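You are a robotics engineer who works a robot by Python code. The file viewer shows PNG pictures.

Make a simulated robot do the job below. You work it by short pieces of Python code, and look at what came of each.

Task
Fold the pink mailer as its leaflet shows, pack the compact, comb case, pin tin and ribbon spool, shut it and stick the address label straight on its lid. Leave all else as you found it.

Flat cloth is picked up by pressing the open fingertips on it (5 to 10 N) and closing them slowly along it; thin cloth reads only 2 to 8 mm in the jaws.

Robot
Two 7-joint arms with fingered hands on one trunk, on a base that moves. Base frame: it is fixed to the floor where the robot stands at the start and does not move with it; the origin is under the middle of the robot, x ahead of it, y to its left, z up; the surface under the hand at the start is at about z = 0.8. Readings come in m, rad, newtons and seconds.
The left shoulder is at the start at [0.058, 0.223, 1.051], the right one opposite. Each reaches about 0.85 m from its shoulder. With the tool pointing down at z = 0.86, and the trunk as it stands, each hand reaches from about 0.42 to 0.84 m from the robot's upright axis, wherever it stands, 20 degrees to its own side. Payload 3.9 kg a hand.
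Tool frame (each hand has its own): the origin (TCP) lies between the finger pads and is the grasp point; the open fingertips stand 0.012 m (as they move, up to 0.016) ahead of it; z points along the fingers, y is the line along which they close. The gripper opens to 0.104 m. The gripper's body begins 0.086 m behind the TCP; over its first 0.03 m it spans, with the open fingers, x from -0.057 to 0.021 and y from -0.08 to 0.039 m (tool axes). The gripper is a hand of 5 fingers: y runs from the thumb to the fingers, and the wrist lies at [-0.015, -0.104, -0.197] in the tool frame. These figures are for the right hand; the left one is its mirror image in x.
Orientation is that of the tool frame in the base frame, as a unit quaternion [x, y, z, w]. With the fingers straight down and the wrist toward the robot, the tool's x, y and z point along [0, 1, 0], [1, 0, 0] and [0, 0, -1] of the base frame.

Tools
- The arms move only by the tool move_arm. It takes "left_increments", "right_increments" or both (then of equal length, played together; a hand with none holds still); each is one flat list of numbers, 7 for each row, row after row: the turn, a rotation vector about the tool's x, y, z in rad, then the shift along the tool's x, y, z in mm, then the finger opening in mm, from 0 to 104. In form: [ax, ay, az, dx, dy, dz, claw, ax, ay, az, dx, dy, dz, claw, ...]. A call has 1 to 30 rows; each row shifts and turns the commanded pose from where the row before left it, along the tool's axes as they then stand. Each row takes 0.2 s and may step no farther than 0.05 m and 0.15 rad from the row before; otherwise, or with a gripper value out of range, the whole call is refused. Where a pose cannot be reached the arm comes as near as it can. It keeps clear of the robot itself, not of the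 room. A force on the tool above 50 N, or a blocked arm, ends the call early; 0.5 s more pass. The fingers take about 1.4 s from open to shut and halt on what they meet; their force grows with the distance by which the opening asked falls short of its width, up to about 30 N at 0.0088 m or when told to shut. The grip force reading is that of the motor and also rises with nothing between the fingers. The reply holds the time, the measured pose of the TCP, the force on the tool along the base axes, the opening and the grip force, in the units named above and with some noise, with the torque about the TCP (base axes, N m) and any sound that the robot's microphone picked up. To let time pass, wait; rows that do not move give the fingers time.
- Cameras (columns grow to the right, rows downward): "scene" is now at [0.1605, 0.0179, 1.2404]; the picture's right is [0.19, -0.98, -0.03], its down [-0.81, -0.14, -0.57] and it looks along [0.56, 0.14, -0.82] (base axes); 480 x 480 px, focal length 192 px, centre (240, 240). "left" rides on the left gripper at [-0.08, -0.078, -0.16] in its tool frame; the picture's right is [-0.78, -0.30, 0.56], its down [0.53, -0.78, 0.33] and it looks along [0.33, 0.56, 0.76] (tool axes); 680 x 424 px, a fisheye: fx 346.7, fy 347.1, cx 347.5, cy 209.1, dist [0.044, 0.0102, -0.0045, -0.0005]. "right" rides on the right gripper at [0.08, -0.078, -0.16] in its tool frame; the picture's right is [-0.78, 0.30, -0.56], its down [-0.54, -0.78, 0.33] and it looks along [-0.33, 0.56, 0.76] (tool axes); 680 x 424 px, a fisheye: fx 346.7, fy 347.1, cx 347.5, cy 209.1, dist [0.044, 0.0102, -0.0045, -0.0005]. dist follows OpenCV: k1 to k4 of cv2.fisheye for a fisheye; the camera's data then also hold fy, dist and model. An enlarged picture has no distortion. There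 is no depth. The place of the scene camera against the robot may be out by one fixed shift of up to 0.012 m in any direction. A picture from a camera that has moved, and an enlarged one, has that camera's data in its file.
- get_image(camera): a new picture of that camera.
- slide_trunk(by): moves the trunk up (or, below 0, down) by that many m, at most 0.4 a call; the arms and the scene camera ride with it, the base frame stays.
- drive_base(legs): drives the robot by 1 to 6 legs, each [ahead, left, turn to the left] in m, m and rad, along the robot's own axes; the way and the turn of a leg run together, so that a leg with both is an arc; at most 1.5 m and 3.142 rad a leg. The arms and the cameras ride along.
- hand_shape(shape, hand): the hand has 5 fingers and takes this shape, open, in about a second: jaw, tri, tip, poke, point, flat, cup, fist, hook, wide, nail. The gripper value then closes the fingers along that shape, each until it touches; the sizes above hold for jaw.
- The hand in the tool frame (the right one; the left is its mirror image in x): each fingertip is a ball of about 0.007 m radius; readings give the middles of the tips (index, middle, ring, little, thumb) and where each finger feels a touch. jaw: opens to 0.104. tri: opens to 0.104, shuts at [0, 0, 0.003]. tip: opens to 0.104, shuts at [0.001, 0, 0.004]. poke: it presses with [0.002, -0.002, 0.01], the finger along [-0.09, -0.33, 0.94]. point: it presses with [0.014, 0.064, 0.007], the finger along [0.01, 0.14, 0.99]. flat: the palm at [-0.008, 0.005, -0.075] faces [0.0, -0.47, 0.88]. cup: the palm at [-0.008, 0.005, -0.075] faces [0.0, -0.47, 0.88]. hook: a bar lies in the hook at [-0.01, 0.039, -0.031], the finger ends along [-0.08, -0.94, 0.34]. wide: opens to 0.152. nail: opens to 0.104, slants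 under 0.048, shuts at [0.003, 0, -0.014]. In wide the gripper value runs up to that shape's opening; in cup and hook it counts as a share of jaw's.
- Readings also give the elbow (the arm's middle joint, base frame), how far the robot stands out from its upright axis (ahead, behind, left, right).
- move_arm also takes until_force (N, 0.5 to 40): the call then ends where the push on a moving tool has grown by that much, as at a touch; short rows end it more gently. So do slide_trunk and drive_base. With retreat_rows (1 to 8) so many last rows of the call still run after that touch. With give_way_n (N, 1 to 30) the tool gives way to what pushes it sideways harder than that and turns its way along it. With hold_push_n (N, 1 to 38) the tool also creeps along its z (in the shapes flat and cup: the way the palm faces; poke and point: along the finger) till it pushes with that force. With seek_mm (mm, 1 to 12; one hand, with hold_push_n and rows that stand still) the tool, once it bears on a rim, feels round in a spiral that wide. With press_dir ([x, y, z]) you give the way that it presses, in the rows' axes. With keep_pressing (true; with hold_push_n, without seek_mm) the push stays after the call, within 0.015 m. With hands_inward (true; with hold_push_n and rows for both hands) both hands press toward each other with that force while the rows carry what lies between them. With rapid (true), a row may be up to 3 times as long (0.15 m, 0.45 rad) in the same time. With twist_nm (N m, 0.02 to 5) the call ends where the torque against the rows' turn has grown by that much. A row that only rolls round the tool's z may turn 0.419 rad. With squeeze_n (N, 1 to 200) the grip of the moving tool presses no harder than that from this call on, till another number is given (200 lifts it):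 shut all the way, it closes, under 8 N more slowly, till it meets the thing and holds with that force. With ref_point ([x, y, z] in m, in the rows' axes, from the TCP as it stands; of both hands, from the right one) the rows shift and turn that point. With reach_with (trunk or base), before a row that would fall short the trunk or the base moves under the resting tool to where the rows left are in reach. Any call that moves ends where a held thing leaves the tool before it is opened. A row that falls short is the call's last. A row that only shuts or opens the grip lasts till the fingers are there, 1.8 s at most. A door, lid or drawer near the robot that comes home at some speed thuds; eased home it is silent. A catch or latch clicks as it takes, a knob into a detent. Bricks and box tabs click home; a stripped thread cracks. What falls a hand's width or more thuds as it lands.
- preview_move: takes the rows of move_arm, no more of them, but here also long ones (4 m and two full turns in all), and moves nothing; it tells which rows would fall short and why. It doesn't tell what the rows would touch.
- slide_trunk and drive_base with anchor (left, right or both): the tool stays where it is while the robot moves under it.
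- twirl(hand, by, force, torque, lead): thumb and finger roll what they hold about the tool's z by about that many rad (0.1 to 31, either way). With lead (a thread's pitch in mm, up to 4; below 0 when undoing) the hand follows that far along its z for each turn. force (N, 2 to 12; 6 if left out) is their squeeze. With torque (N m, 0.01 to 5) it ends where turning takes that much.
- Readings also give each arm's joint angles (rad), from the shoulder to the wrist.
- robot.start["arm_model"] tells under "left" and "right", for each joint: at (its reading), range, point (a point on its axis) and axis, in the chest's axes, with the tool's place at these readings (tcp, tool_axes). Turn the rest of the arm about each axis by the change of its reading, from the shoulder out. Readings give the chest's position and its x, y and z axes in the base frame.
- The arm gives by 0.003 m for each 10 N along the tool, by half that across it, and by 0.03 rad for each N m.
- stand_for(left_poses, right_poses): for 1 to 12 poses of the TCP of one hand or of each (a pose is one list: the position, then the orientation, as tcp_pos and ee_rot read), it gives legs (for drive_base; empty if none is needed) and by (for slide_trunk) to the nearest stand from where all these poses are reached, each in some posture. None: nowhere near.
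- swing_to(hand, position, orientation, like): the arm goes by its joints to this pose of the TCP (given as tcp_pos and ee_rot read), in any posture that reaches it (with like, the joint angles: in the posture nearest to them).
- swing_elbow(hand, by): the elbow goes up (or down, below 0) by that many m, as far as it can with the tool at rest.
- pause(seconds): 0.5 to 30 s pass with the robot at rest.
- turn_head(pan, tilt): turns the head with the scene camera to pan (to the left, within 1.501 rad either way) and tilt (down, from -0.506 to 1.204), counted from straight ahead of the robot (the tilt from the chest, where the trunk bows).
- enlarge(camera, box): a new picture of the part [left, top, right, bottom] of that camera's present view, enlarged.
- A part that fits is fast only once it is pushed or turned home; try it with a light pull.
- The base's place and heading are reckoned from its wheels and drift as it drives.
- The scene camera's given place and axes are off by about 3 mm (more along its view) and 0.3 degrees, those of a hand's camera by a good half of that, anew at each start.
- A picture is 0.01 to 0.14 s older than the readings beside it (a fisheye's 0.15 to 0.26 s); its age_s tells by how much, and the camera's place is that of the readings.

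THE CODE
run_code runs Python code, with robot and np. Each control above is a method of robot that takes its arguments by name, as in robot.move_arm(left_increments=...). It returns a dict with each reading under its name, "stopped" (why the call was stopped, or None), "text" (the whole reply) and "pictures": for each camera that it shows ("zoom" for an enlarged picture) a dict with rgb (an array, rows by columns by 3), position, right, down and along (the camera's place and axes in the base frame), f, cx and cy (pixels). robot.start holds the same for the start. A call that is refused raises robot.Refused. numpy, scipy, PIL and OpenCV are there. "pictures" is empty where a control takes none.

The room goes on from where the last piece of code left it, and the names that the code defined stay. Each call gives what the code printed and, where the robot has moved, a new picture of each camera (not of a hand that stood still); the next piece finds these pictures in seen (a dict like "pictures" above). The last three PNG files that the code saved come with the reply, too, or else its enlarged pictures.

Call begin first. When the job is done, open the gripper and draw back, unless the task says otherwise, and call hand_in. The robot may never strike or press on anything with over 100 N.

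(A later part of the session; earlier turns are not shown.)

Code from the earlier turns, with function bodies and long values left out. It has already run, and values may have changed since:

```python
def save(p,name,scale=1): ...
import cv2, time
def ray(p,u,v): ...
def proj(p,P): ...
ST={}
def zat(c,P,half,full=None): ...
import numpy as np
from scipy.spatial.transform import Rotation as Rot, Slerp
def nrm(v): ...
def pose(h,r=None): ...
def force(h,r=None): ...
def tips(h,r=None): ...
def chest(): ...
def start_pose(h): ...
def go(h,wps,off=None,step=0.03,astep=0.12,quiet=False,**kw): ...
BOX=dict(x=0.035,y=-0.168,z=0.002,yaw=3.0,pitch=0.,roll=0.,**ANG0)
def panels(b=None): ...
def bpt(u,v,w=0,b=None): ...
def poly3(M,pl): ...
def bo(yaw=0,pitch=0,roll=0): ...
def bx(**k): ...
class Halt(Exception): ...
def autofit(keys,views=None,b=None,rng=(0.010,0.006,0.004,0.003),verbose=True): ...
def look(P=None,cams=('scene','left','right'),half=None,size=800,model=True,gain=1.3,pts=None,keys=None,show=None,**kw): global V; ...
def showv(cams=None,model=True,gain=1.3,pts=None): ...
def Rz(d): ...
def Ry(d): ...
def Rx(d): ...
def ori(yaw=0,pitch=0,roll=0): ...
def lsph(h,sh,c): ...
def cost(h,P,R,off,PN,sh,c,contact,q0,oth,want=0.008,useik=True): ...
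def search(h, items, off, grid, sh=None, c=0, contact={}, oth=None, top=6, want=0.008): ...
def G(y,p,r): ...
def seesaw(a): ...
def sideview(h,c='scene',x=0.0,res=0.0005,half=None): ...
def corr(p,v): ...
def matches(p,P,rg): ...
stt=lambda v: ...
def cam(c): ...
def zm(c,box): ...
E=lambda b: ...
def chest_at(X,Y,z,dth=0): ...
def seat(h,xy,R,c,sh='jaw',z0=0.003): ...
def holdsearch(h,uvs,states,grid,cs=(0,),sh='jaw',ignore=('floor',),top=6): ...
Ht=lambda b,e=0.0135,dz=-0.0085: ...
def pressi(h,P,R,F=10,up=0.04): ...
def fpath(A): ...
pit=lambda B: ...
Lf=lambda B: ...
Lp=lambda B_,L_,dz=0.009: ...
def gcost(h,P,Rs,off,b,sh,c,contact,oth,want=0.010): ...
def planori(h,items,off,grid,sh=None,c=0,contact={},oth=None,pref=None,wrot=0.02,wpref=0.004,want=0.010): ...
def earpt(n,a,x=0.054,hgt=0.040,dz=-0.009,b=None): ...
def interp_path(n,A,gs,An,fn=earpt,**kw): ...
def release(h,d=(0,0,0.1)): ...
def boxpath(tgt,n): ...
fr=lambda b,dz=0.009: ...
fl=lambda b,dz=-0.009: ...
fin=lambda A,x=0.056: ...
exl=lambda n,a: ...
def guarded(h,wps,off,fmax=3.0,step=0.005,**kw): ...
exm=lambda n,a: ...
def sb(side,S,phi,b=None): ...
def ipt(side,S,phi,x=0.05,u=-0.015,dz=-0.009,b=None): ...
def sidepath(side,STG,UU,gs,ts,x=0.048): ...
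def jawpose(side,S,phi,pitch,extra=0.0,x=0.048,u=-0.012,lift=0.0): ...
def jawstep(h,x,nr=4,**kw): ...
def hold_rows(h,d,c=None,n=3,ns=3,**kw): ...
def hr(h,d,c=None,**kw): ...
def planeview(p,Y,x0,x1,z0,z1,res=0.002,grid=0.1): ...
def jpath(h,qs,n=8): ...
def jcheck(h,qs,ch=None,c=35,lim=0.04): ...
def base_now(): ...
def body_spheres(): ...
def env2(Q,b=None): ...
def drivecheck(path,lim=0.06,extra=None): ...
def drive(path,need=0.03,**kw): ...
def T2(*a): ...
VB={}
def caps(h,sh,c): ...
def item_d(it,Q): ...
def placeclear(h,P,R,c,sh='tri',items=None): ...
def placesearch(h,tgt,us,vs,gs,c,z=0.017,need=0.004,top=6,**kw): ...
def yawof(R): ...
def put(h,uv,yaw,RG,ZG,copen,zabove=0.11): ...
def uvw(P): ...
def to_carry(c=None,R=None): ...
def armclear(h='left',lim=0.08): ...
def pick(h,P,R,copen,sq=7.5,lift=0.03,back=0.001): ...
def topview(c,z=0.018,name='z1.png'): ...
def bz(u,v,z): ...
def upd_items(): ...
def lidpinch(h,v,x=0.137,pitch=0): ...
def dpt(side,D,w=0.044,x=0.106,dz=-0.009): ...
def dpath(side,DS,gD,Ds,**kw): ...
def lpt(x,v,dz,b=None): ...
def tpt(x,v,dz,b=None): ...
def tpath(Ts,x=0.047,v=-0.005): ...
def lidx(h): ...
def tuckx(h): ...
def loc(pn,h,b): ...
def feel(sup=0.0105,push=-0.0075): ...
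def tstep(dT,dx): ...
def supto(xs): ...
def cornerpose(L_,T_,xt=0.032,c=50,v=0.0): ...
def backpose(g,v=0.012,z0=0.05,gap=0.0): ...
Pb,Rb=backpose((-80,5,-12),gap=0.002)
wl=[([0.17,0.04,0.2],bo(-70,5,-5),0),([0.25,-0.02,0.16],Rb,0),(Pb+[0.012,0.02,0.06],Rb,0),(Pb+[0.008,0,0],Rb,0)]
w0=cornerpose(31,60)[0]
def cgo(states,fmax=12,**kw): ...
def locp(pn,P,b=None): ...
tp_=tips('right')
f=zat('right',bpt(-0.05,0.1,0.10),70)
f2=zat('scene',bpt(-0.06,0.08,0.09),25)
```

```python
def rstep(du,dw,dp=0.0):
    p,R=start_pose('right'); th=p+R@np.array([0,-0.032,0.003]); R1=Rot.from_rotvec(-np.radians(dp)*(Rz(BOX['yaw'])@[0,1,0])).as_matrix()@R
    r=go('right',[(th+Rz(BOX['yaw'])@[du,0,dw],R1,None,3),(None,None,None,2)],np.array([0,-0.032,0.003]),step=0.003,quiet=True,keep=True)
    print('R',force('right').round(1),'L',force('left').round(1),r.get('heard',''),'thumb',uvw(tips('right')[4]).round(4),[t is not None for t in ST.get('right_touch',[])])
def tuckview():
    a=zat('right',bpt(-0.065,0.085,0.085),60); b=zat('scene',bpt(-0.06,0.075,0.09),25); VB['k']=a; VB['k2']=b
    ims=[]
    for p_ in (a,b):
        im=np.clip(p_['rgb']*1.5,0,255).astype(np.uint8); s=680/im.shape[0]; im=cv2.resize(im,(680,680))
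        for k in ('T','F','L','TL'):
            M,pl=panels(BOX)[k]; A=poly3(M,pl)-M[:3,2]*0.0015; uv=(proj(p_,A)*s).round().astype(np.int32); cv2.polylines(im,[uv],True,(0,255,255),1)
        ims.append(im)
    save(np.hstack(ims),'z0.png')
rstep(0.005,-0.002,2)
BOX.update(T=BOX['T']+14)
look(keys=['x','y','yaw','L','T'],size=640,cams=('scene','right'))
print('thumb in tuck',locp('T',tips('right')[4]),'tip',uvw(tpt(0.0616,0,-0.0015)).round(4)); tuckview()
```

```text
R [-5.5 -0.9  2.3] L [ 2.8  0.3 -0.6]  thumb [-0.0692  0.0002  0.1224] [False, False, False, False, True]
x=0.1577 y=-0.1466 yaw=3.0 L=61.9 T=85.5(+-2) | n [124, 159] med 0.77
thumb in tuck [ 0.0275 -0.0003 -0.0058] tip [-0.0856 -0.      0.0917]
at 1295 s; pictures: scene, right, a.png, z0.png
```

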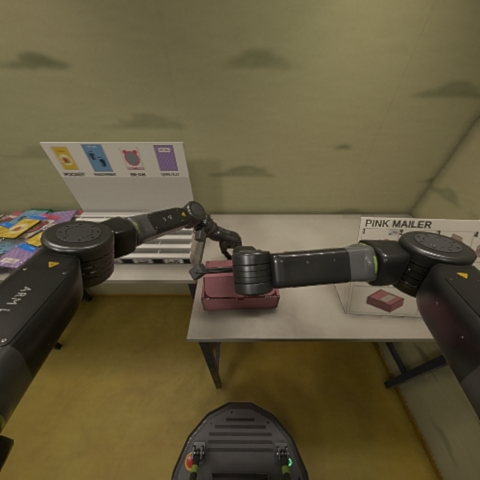

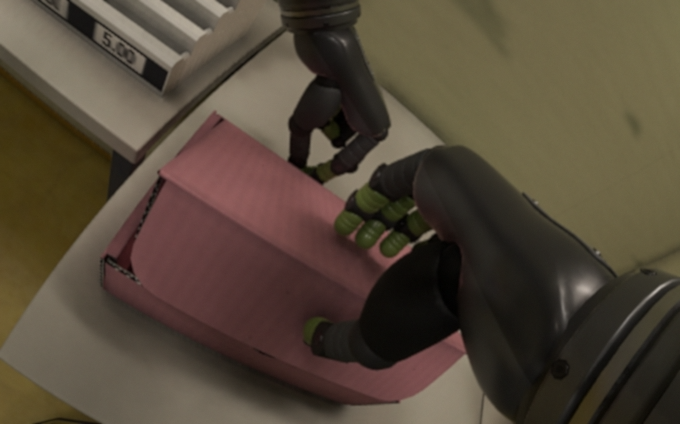

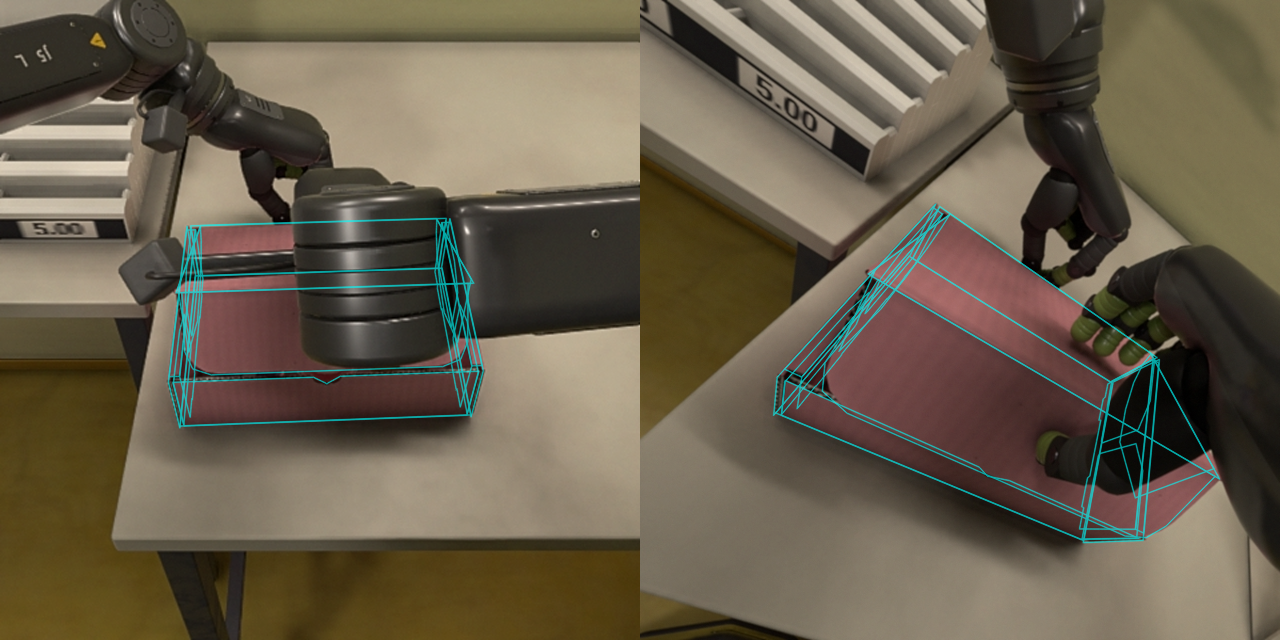

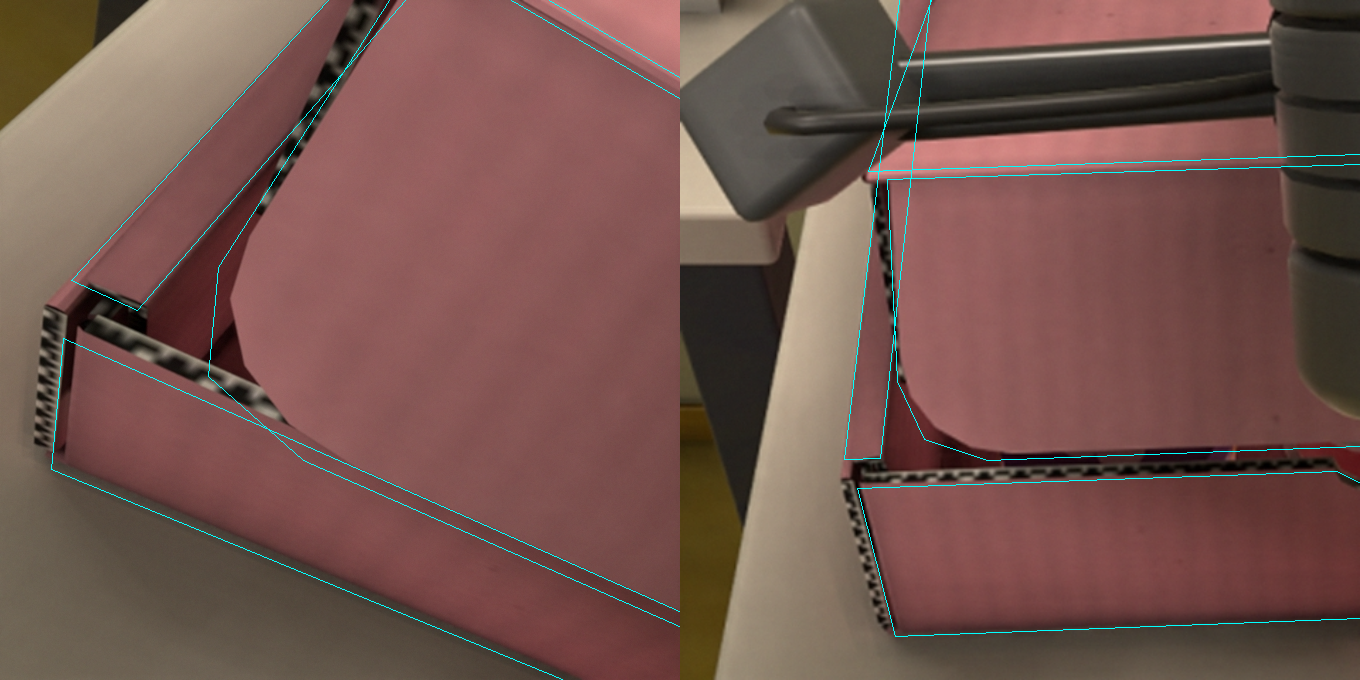

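```python
BOX['F']=90.3
rstep(0.0045,-0.0045,2)
BOX.update(T=BOX['T']+11)
look(keys=['x','y','yaw','L','T'],size=640,cams=('scene','right'))
print('thumb in tuck',locp('T',tips('right')[4]),'tip',uvw(tpt(0.0616,0,-0.0015)).round(4)); tuckview()
```

```text
R [-5.3 -0.9  4.5] L [4.1 0.4 0.7]  thumb [-0.066  -0.0013  0.118 ] [False, False, False, False, True]
x=0.1579 y=-0.1473 yaw=3.1 L=67.2 T=99.1 | n [128, 210] med 0.62
thumb in tuck [ 0.0142 -0.0006 -0.0067] tip [-0.0735  0.      0.0709]
at 1297 s; pictures: scene, right, a.png, z0.png
```

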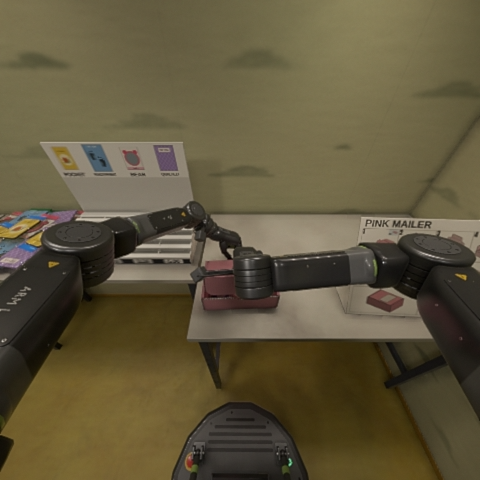

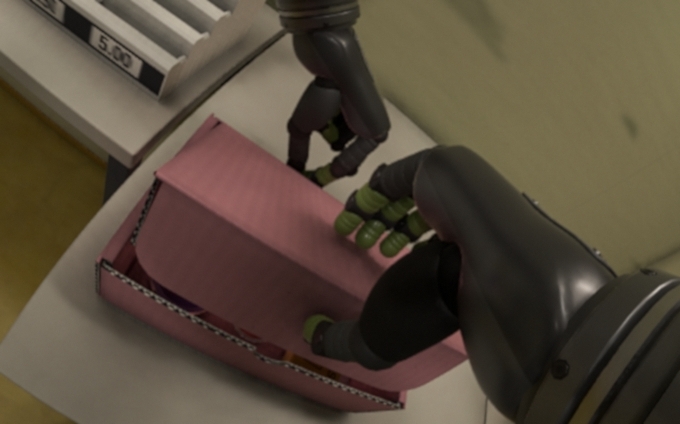

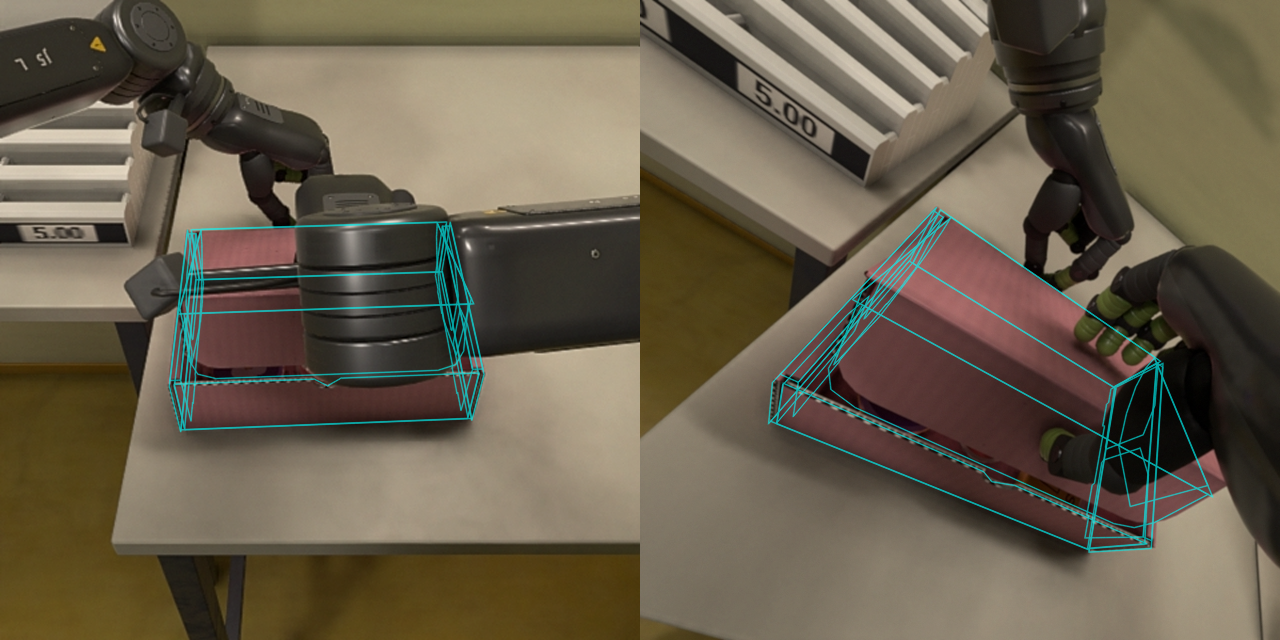

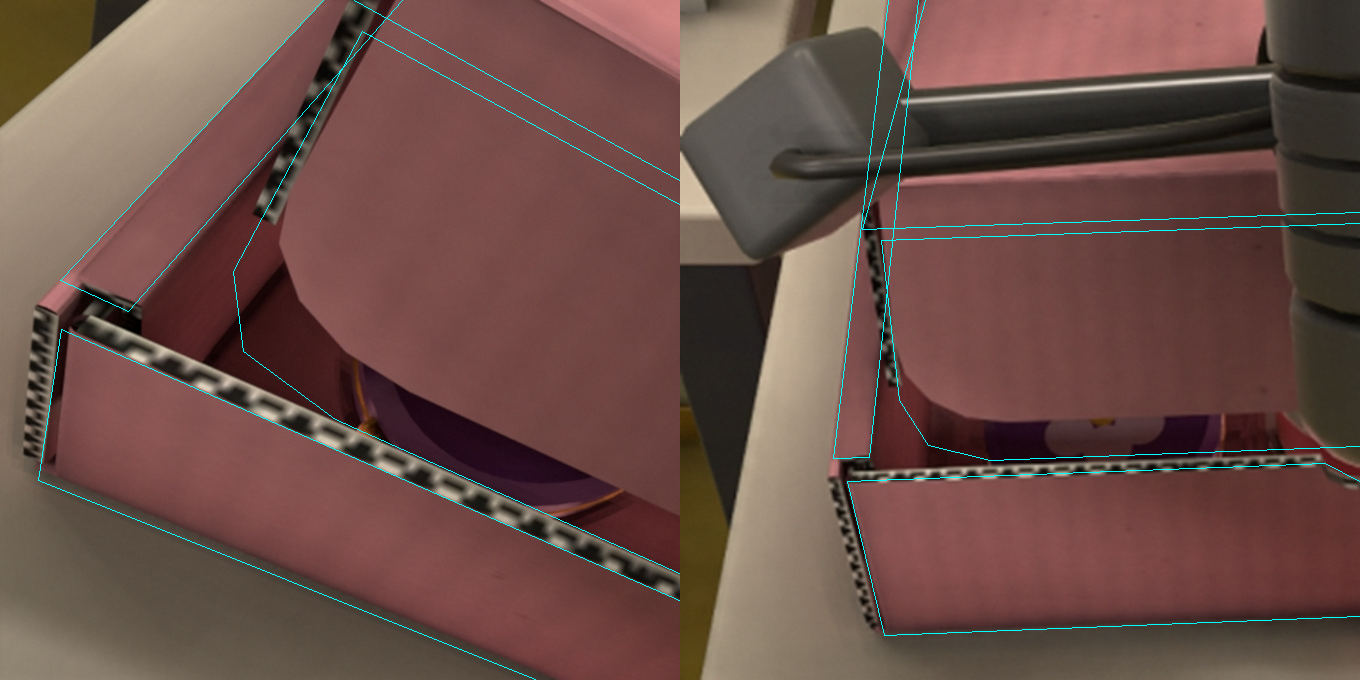

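```python
def line_uw(obs):
    # a line parallel to the box's v axis, seen at the given pixels -> (u,w)
    A=[];b=[]
    for p_,uv,s in obs:
        o,d=ray(p_,uv[0]/s,uv[1]/s); o=uvw(o); d=Rz(-BOX['yaw'])@np.ravel(d); n=nrm([d[2],-d[0]]); A.append(n); b.append(n@o[[0,2]])
    return np.linalg.lstsq(np.array(A),np.array(b),rcond=None)[0].round(4)
s2=680/480
print('tip',line_uw([(VB['k'],(560,462),1),(VB['k2'],(420,418),s2)]))
print('front top outer',line_uw([(VB['k'],(400,473),1),(VB['k2'],(420,473),s2)]),'inner',line_uw([(VB['k'],(400,455),1),(VB['k2'],(420,461),s2)]))
print('crease',line_uw([(VB['k'],(620,38),1),(VB['k2'],(420,172),s2)]))
print(uvw(VB['k']['position']),uvw(VB['k2']['position']))
```

```text
tip [-0.0703  0.081 ]
front top outer [-0.0749  0.0663] inner [-0.0738  0.0695]
crease [-0.0465  0.1363]
[-0.1375  0.0783  0.273 ] [-0.3812  0.0179  0.5806]
at 1297 s; pictures: none, as the robot has not moved
```

```python
BOX.update(L=60.5,B=89.5,T=102)
def rrot(da,du=0.0,dw=0.0,n=4):
    p,R=start_pose('right'); H=panels(BOX)['L'][0][:3,3]; Q=Rot.from_rotvec(-np.radians(da)*(Rz(BOX['yaw'])@[0,1,0])).as_matrix()
    r=go('right',[(H+Q@(p-H)+Rz(BOX['yaw'])@[du,0,dw],Q@R,None,n),(None,None,None,2)],step=0.003,quiet=True,keep=True)
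    BOX['L']+=da
    print('R',force('right').round(1),'L',force('left').round(1),r.get('heard',''),'thumb',uvw(tips('right')[4]).round(4),[t is not None for t in ST.get('right_touch',[])])
rrot(4,0.0007)
tuckview(); print(locp('L',tips('right')[0]),locp('T',tips('right')[4]))
```

```text
R [-4.7 -0.2  3.9] L [ 4.5 -0.2  0.3]  thumb [-0.0675 -0.0005  0.1094] [False, False, False, False, True]
[ 0.096   0.0055 -0.0134] [ 0.0267 -0.0005 -0.0059]
at 1298 s; pictures: scene, right, z0.png
```

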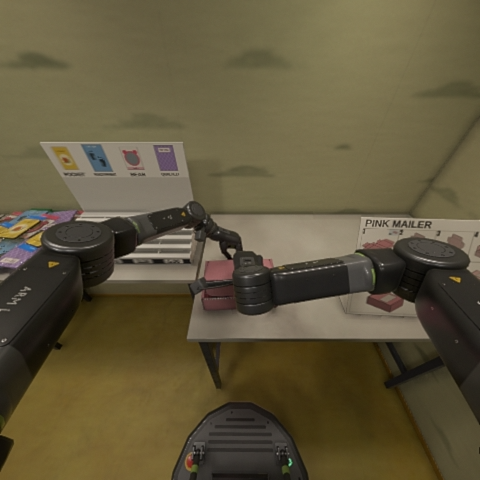

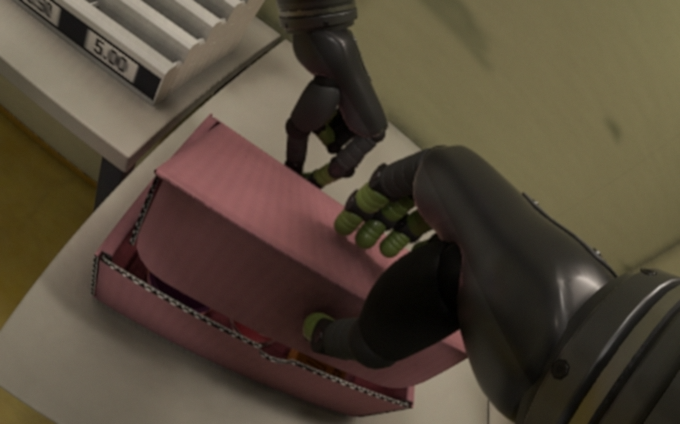

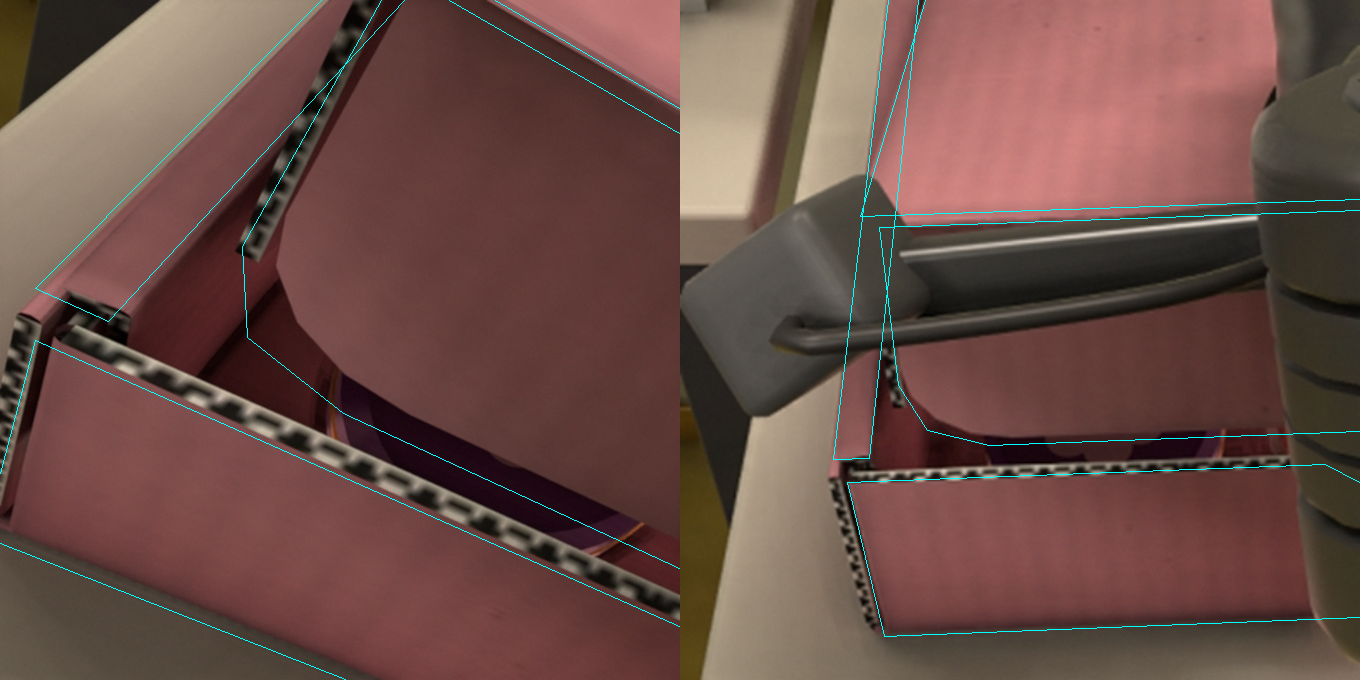

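```python
BOX['T']=105
rrot(3.5,-0.0008)
rrot(3.5,-0.0012)
BOX['T']=102
tuckview(); print(locp('L',tips('right')[0]),locp('T',tips('right')[4]))
```

```text
R [-3.5 -1.5  1.4] L [3.4 0.1 0.9]  thumb [-0.07    0.0004  0.0996] [False, False, False, False, True]
R [-3.  -0.7  0.7] L [3.3 1.4 0.8]  thumb [-0.0733  0.0011  0.0925] [False, False, False, False, True]
[ 0.0976  0.0067 -0.0131] [ 0.0262  0.0011 -0.0081]
at 1301 s; pictures: scene, right, z0.png
```

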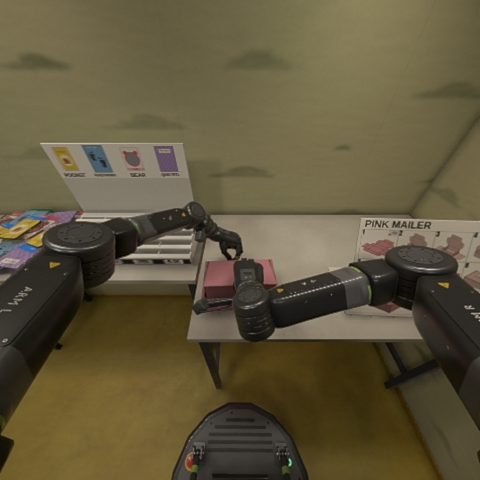

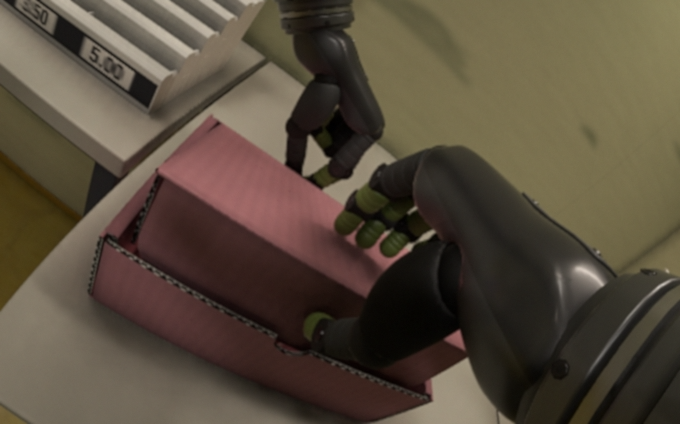

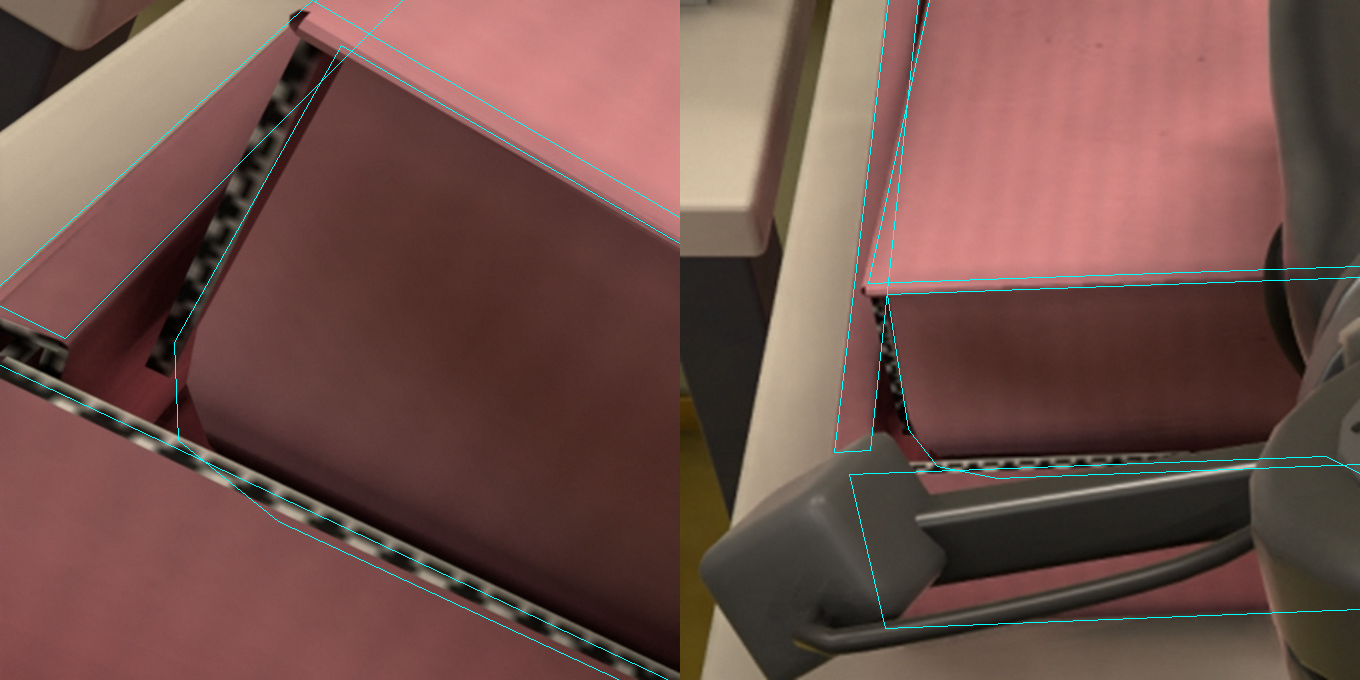

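```python
rrot(2.5,-0.0012)
offF=np.array([-0.002,0.032,0.004])
p,R=start_pose('right'); Pf=p+R@offF; print(locp('L',Pf),np.degrees(np.arcsin(R[2,1])))
M=panels(BOX)['L'][0]; dz=-0.0085-locp('L',Pf)[2]
Pf2=Pf+M[:3,2]*dz
r=go('right',[(Pf2,bo(0,10,0),None,5),(Pf2,bo(0,-3,0),None,5),(None,None,None,2)],offF,step=0.003,astep=0.05,keep=True)
print(force('left').round(1)); tuckview()
```

```text
R [-2.7 -0.4  1. ] L [2.9 0.4 0.3]  thumb [-0.0752  0.0009  0.0839] [False, False, False, False, True]
[ 0.0978 -0.0017 -0.0144] 24.379428313038908
t=1305.6 | R p=[ 0.1098 -0.1479  0.111 ] F=[-0.3 -0.   0. ] gap=49.9 gf=0.1
[ 1.  -0.1  0. ]
at 1306 s; pictures: scene, right, z0.png
```

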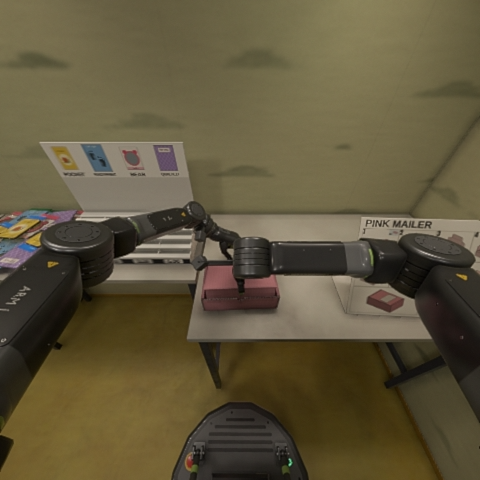

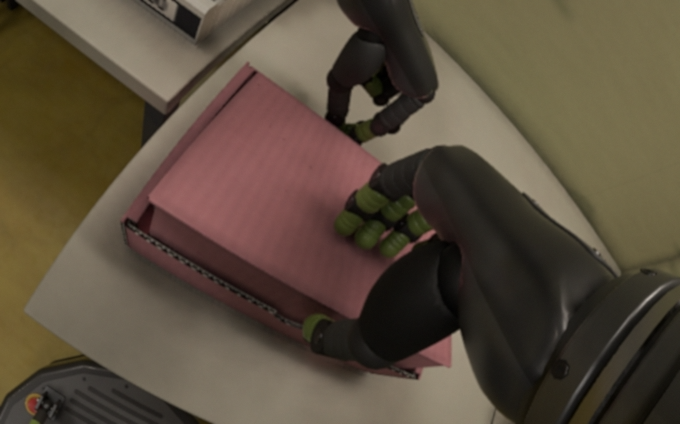

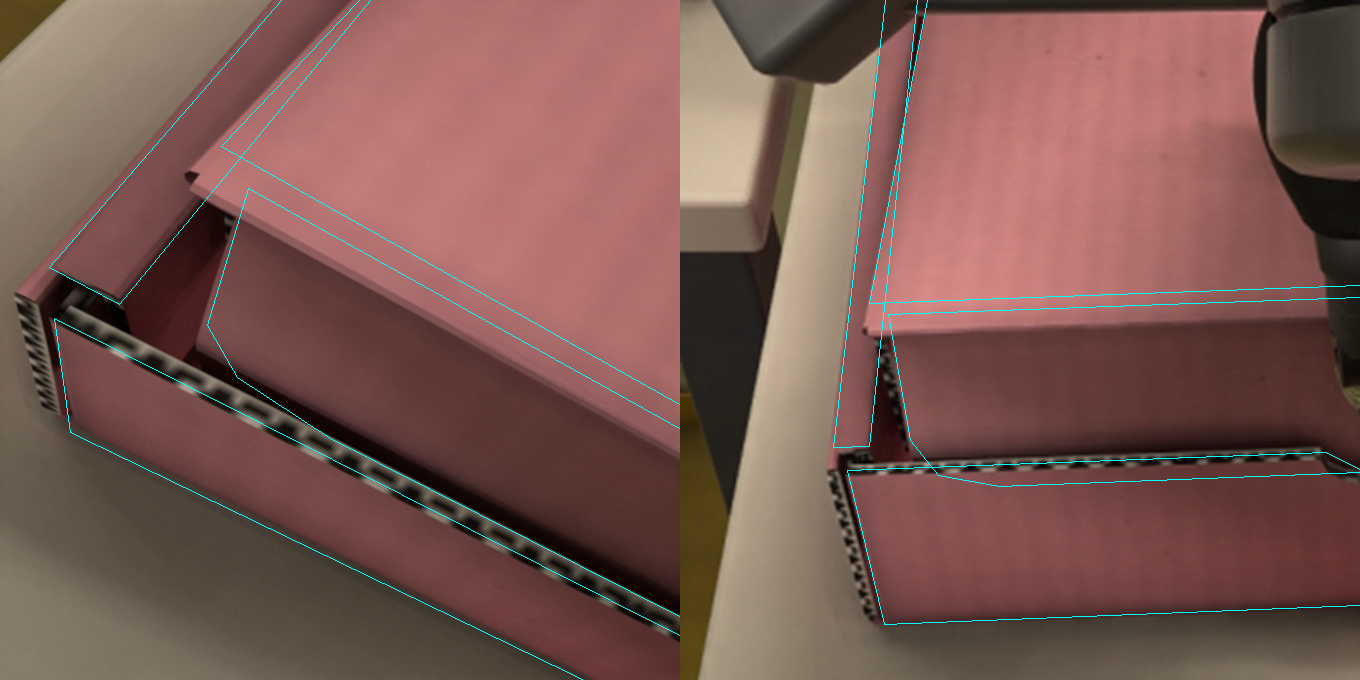

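```python
R=bo(0,-3,0)
go('right',[(bz(-0.04,0.004,0.118),R,None,3)],offF,step=0.005,quiet=True)
for zz in (0.105,0.095,0.087,0.082,0.079):
    r=go('right',[(bz(-0.042,0.004,zz),R,None,3),(None,None,None,2)],offF,step=0.003,quiet=True,keep=True)
    print(zz,'R',force('right').round(1),'L',force('left').round(1),r.get('heard',''),uvw(tips('right')[1]).round(4))
    if force('right')[2]>8: break
BOX.update(L=90,T=90); tuckview()
```

```text
0.105 R [0.1 0.7 1.8] L [ 0.1  0.2 -0.9]  [-0.0428 -0.0038  0.107 ]
0.095 R [ 1.  -0.6  0.9] L [0.4 0.7 0.3]  [-0.0416 -0.0036  0.0965]
0.087 R [ 0.1 -0.8  0.3] L [ 0.8 -0.3  0.6]  [-0.0441 -0.005   0.0877]
0.082 R [-0.1 -0.9  1.7] L [ 0.7 -0.2  0.5]  [-0.0443 -0.0054  0.0816]
0.079 R [-0.2 -0.6  0.7] L [ 1.2  0.2 -0.2]  [-0.0434 -0.0053  0.0794]
at 1314 s; pictures: scene, right, z0.png
```

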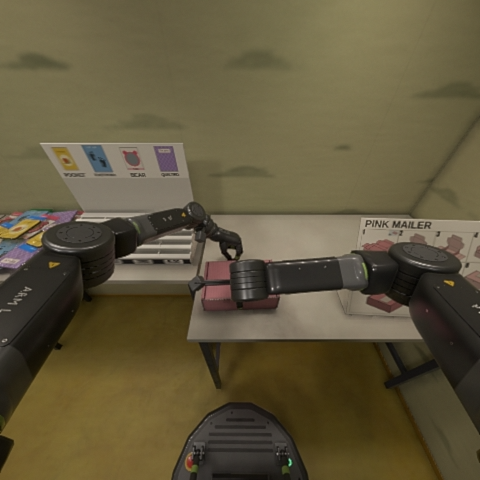

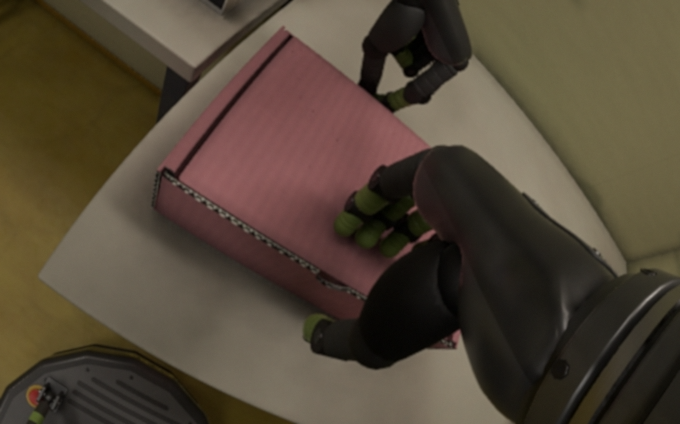

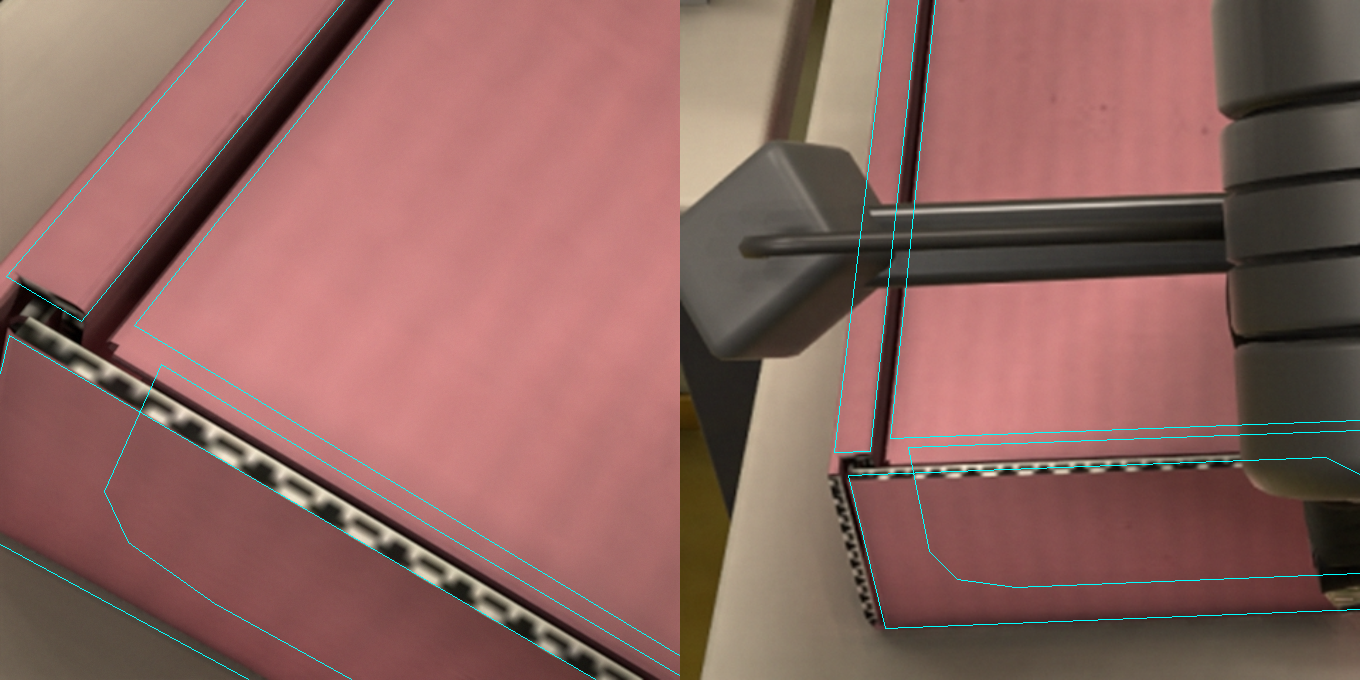

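```python
import inspect
print(pose('right')[0], pose('left')[0], force('right'), force('left'), base_now(), chest())
print(BOX)
look(size=640)
```

```text
[ 0.0825 -0.1457  0.0847] [ 0.2462 -0.122   0.0519] [-0.1543 -0.5798  0.7   ] [ 1.1916  0.2003 -0.2   ] (np.float64(-0.3270909159420693), np.float64(-0.15086693709417637), np.float64(0.5698604685322263)) (array([-0.3443, -0.1513,  0.3825]), array([[ 0.9993, -0.0041,  0.0368],
       [ 0.0041,  1.    ,  0.0002],
       [-0.0368, -0.0001,  0.9993]]))
{'x': 0.15790521029203325, 'y': -0.14725780793213647, 'z': 0.0015, 'yaw': 3.0576156569459143, 'pitch': 0.0, 'roll': 0.0, 'F': 90.3, 'B': 89.5, 'L': 90, 'T': 90, 'DL': 91.7911498624295, 'DR': 94.33065850319024, 'EFL': 90.0, 'EFR': 90.0, 'EBL': 89.97385354293095, 'EBR': 90.0, 'SL': 90.0, 'SR': 90.0, 'TL': 90.0, 'TR': 90.0, 'IL': 90.0, 'IR': 90.0}
at 1314 s; pictures: a.png
```

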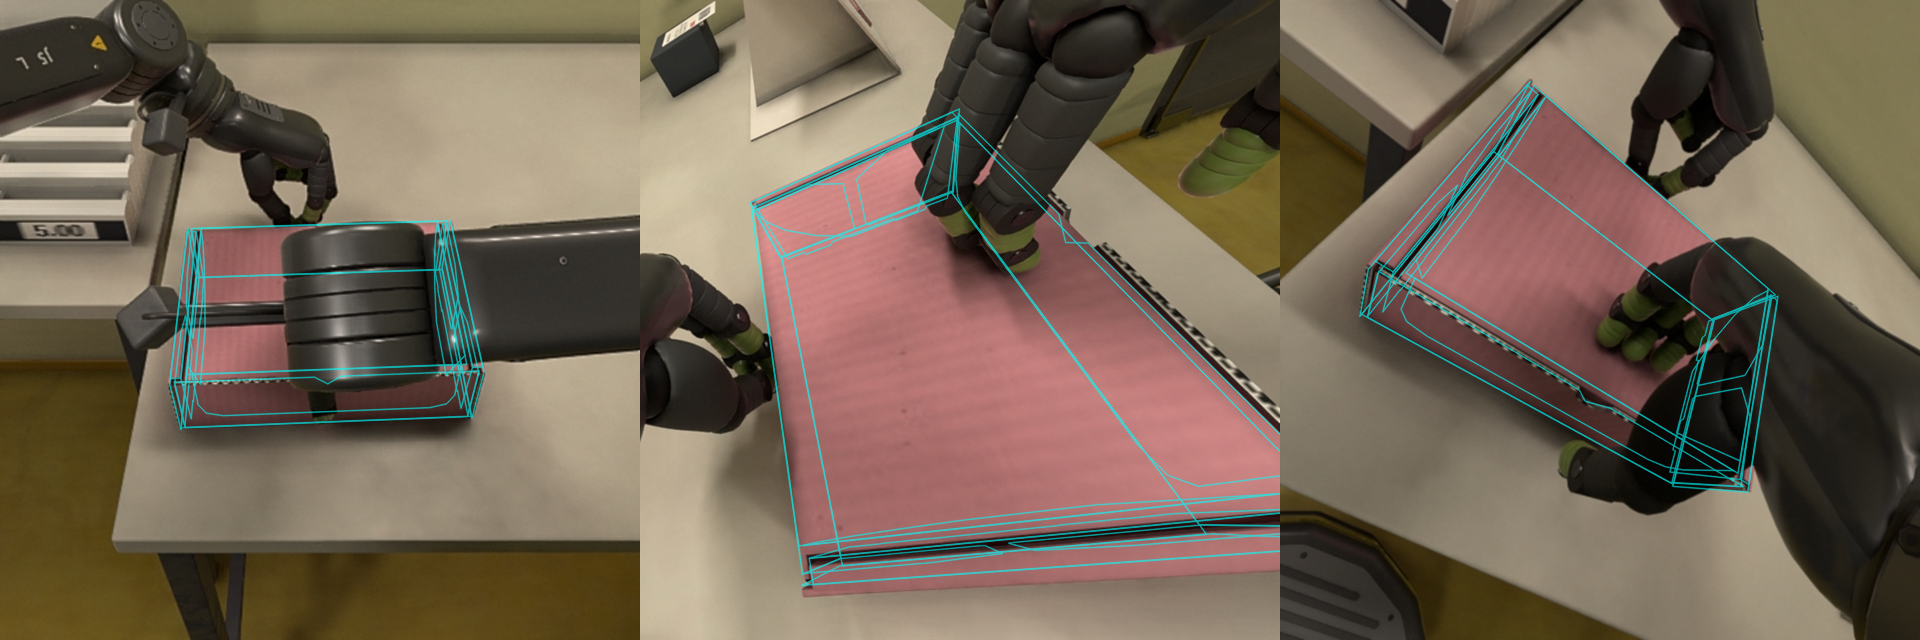

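```python
print(tips('right'))
r=release('right',(0,0,0.04))
print(force('right'),force('left'))
look(size=640,model=False)
```

```text
[[ 0.1138 -0.1381  0.0786]
 [ 0.1148 -0.1549  0.0794]
 [ 0.1171 -0.1709  0.0831]
 [ 0.12   -0.1855  0.095 ]
 [ 0.0493 -0.1478  0.0837]]
[ 0.7084  0.3289 -0.1   ] [ 0.4832 -0.1286  0.1   ]
at 1316 s; pictures: scene, right, a.png
```

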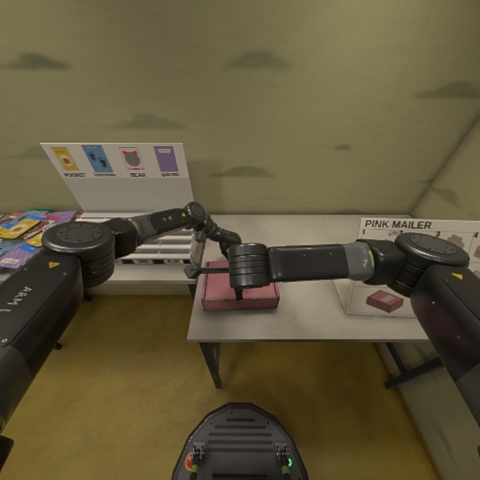

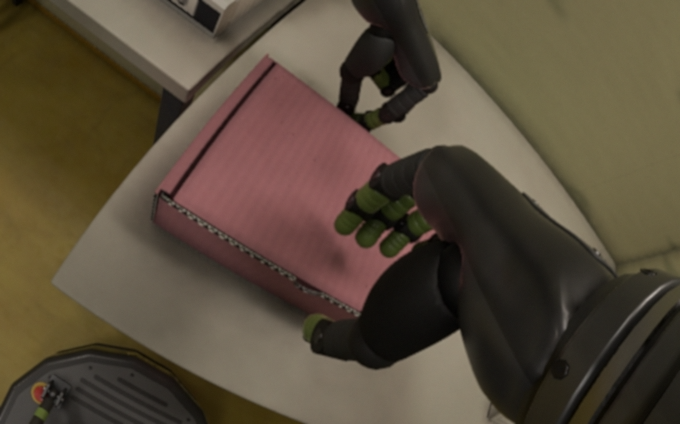

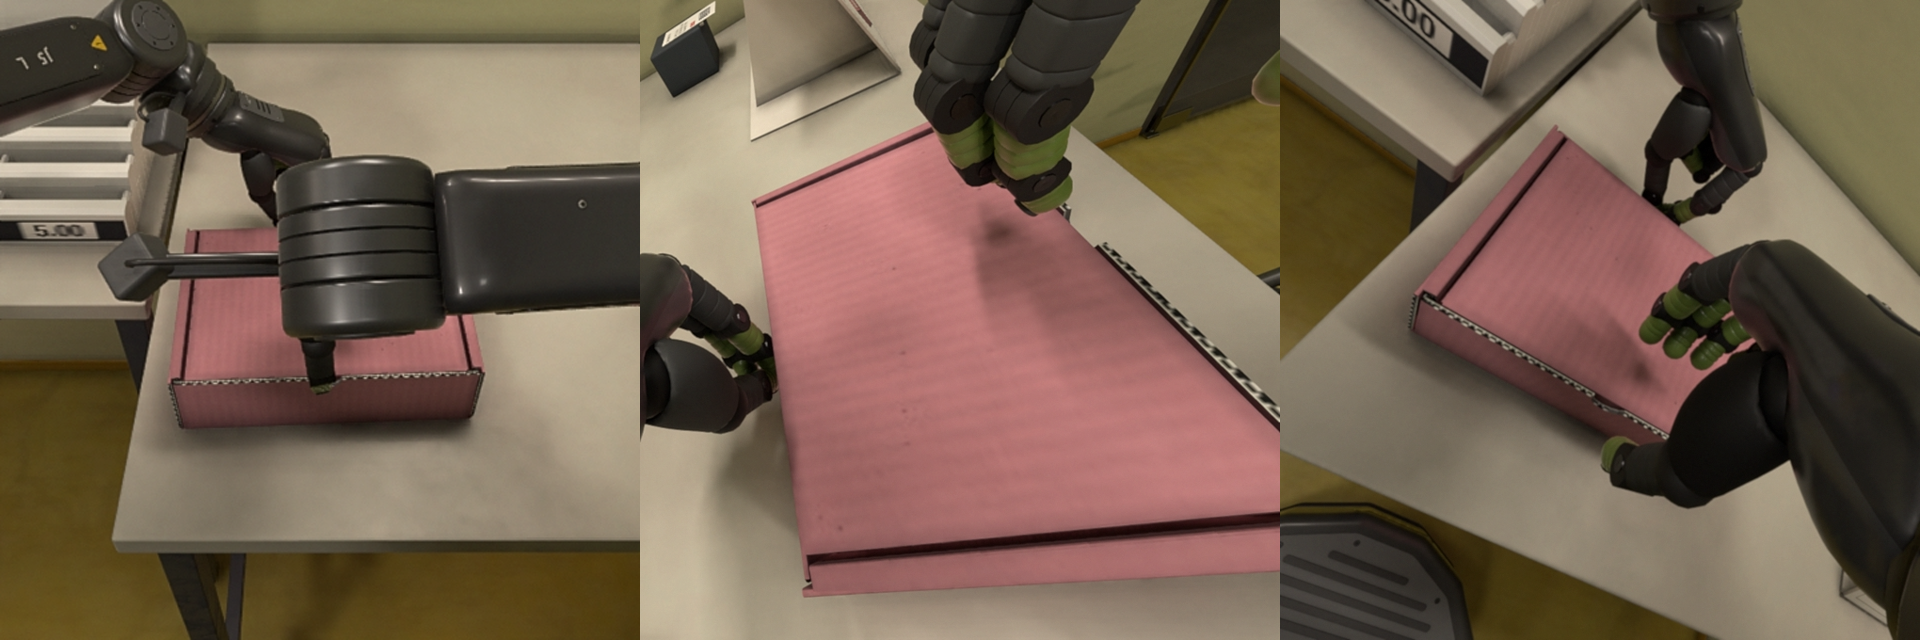

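```python
from PIL import Image
def multi(items,name='b.png',size=640):
    ims=[]
    for c,P,half in items:
        p=zat(c,np.array(P),half)
        im=Image.fromarray(p['rgb'] if isinstance(p,dict) else p).resize((size,size),Image.LANCZOS)
        ims.append(np.clip(np.array(im).astype(float)*1.3,0,255).astype(np.uint8))
    Image.fromarray(np.hstack(ims)).save(name)
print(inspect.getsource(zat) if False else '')
A=bz(-0.073,0.105,0.07);B=bz(-0.073,-0.105,0.07);C=bz(-0.073,0,0.07)
print(A,B)
multi([('right',A,40),('scene',A,20),('scene',B,20)])
```

```text
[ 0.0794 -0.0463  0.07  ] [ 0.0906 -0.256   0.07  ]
at 1316 s; pictures: b.png
```

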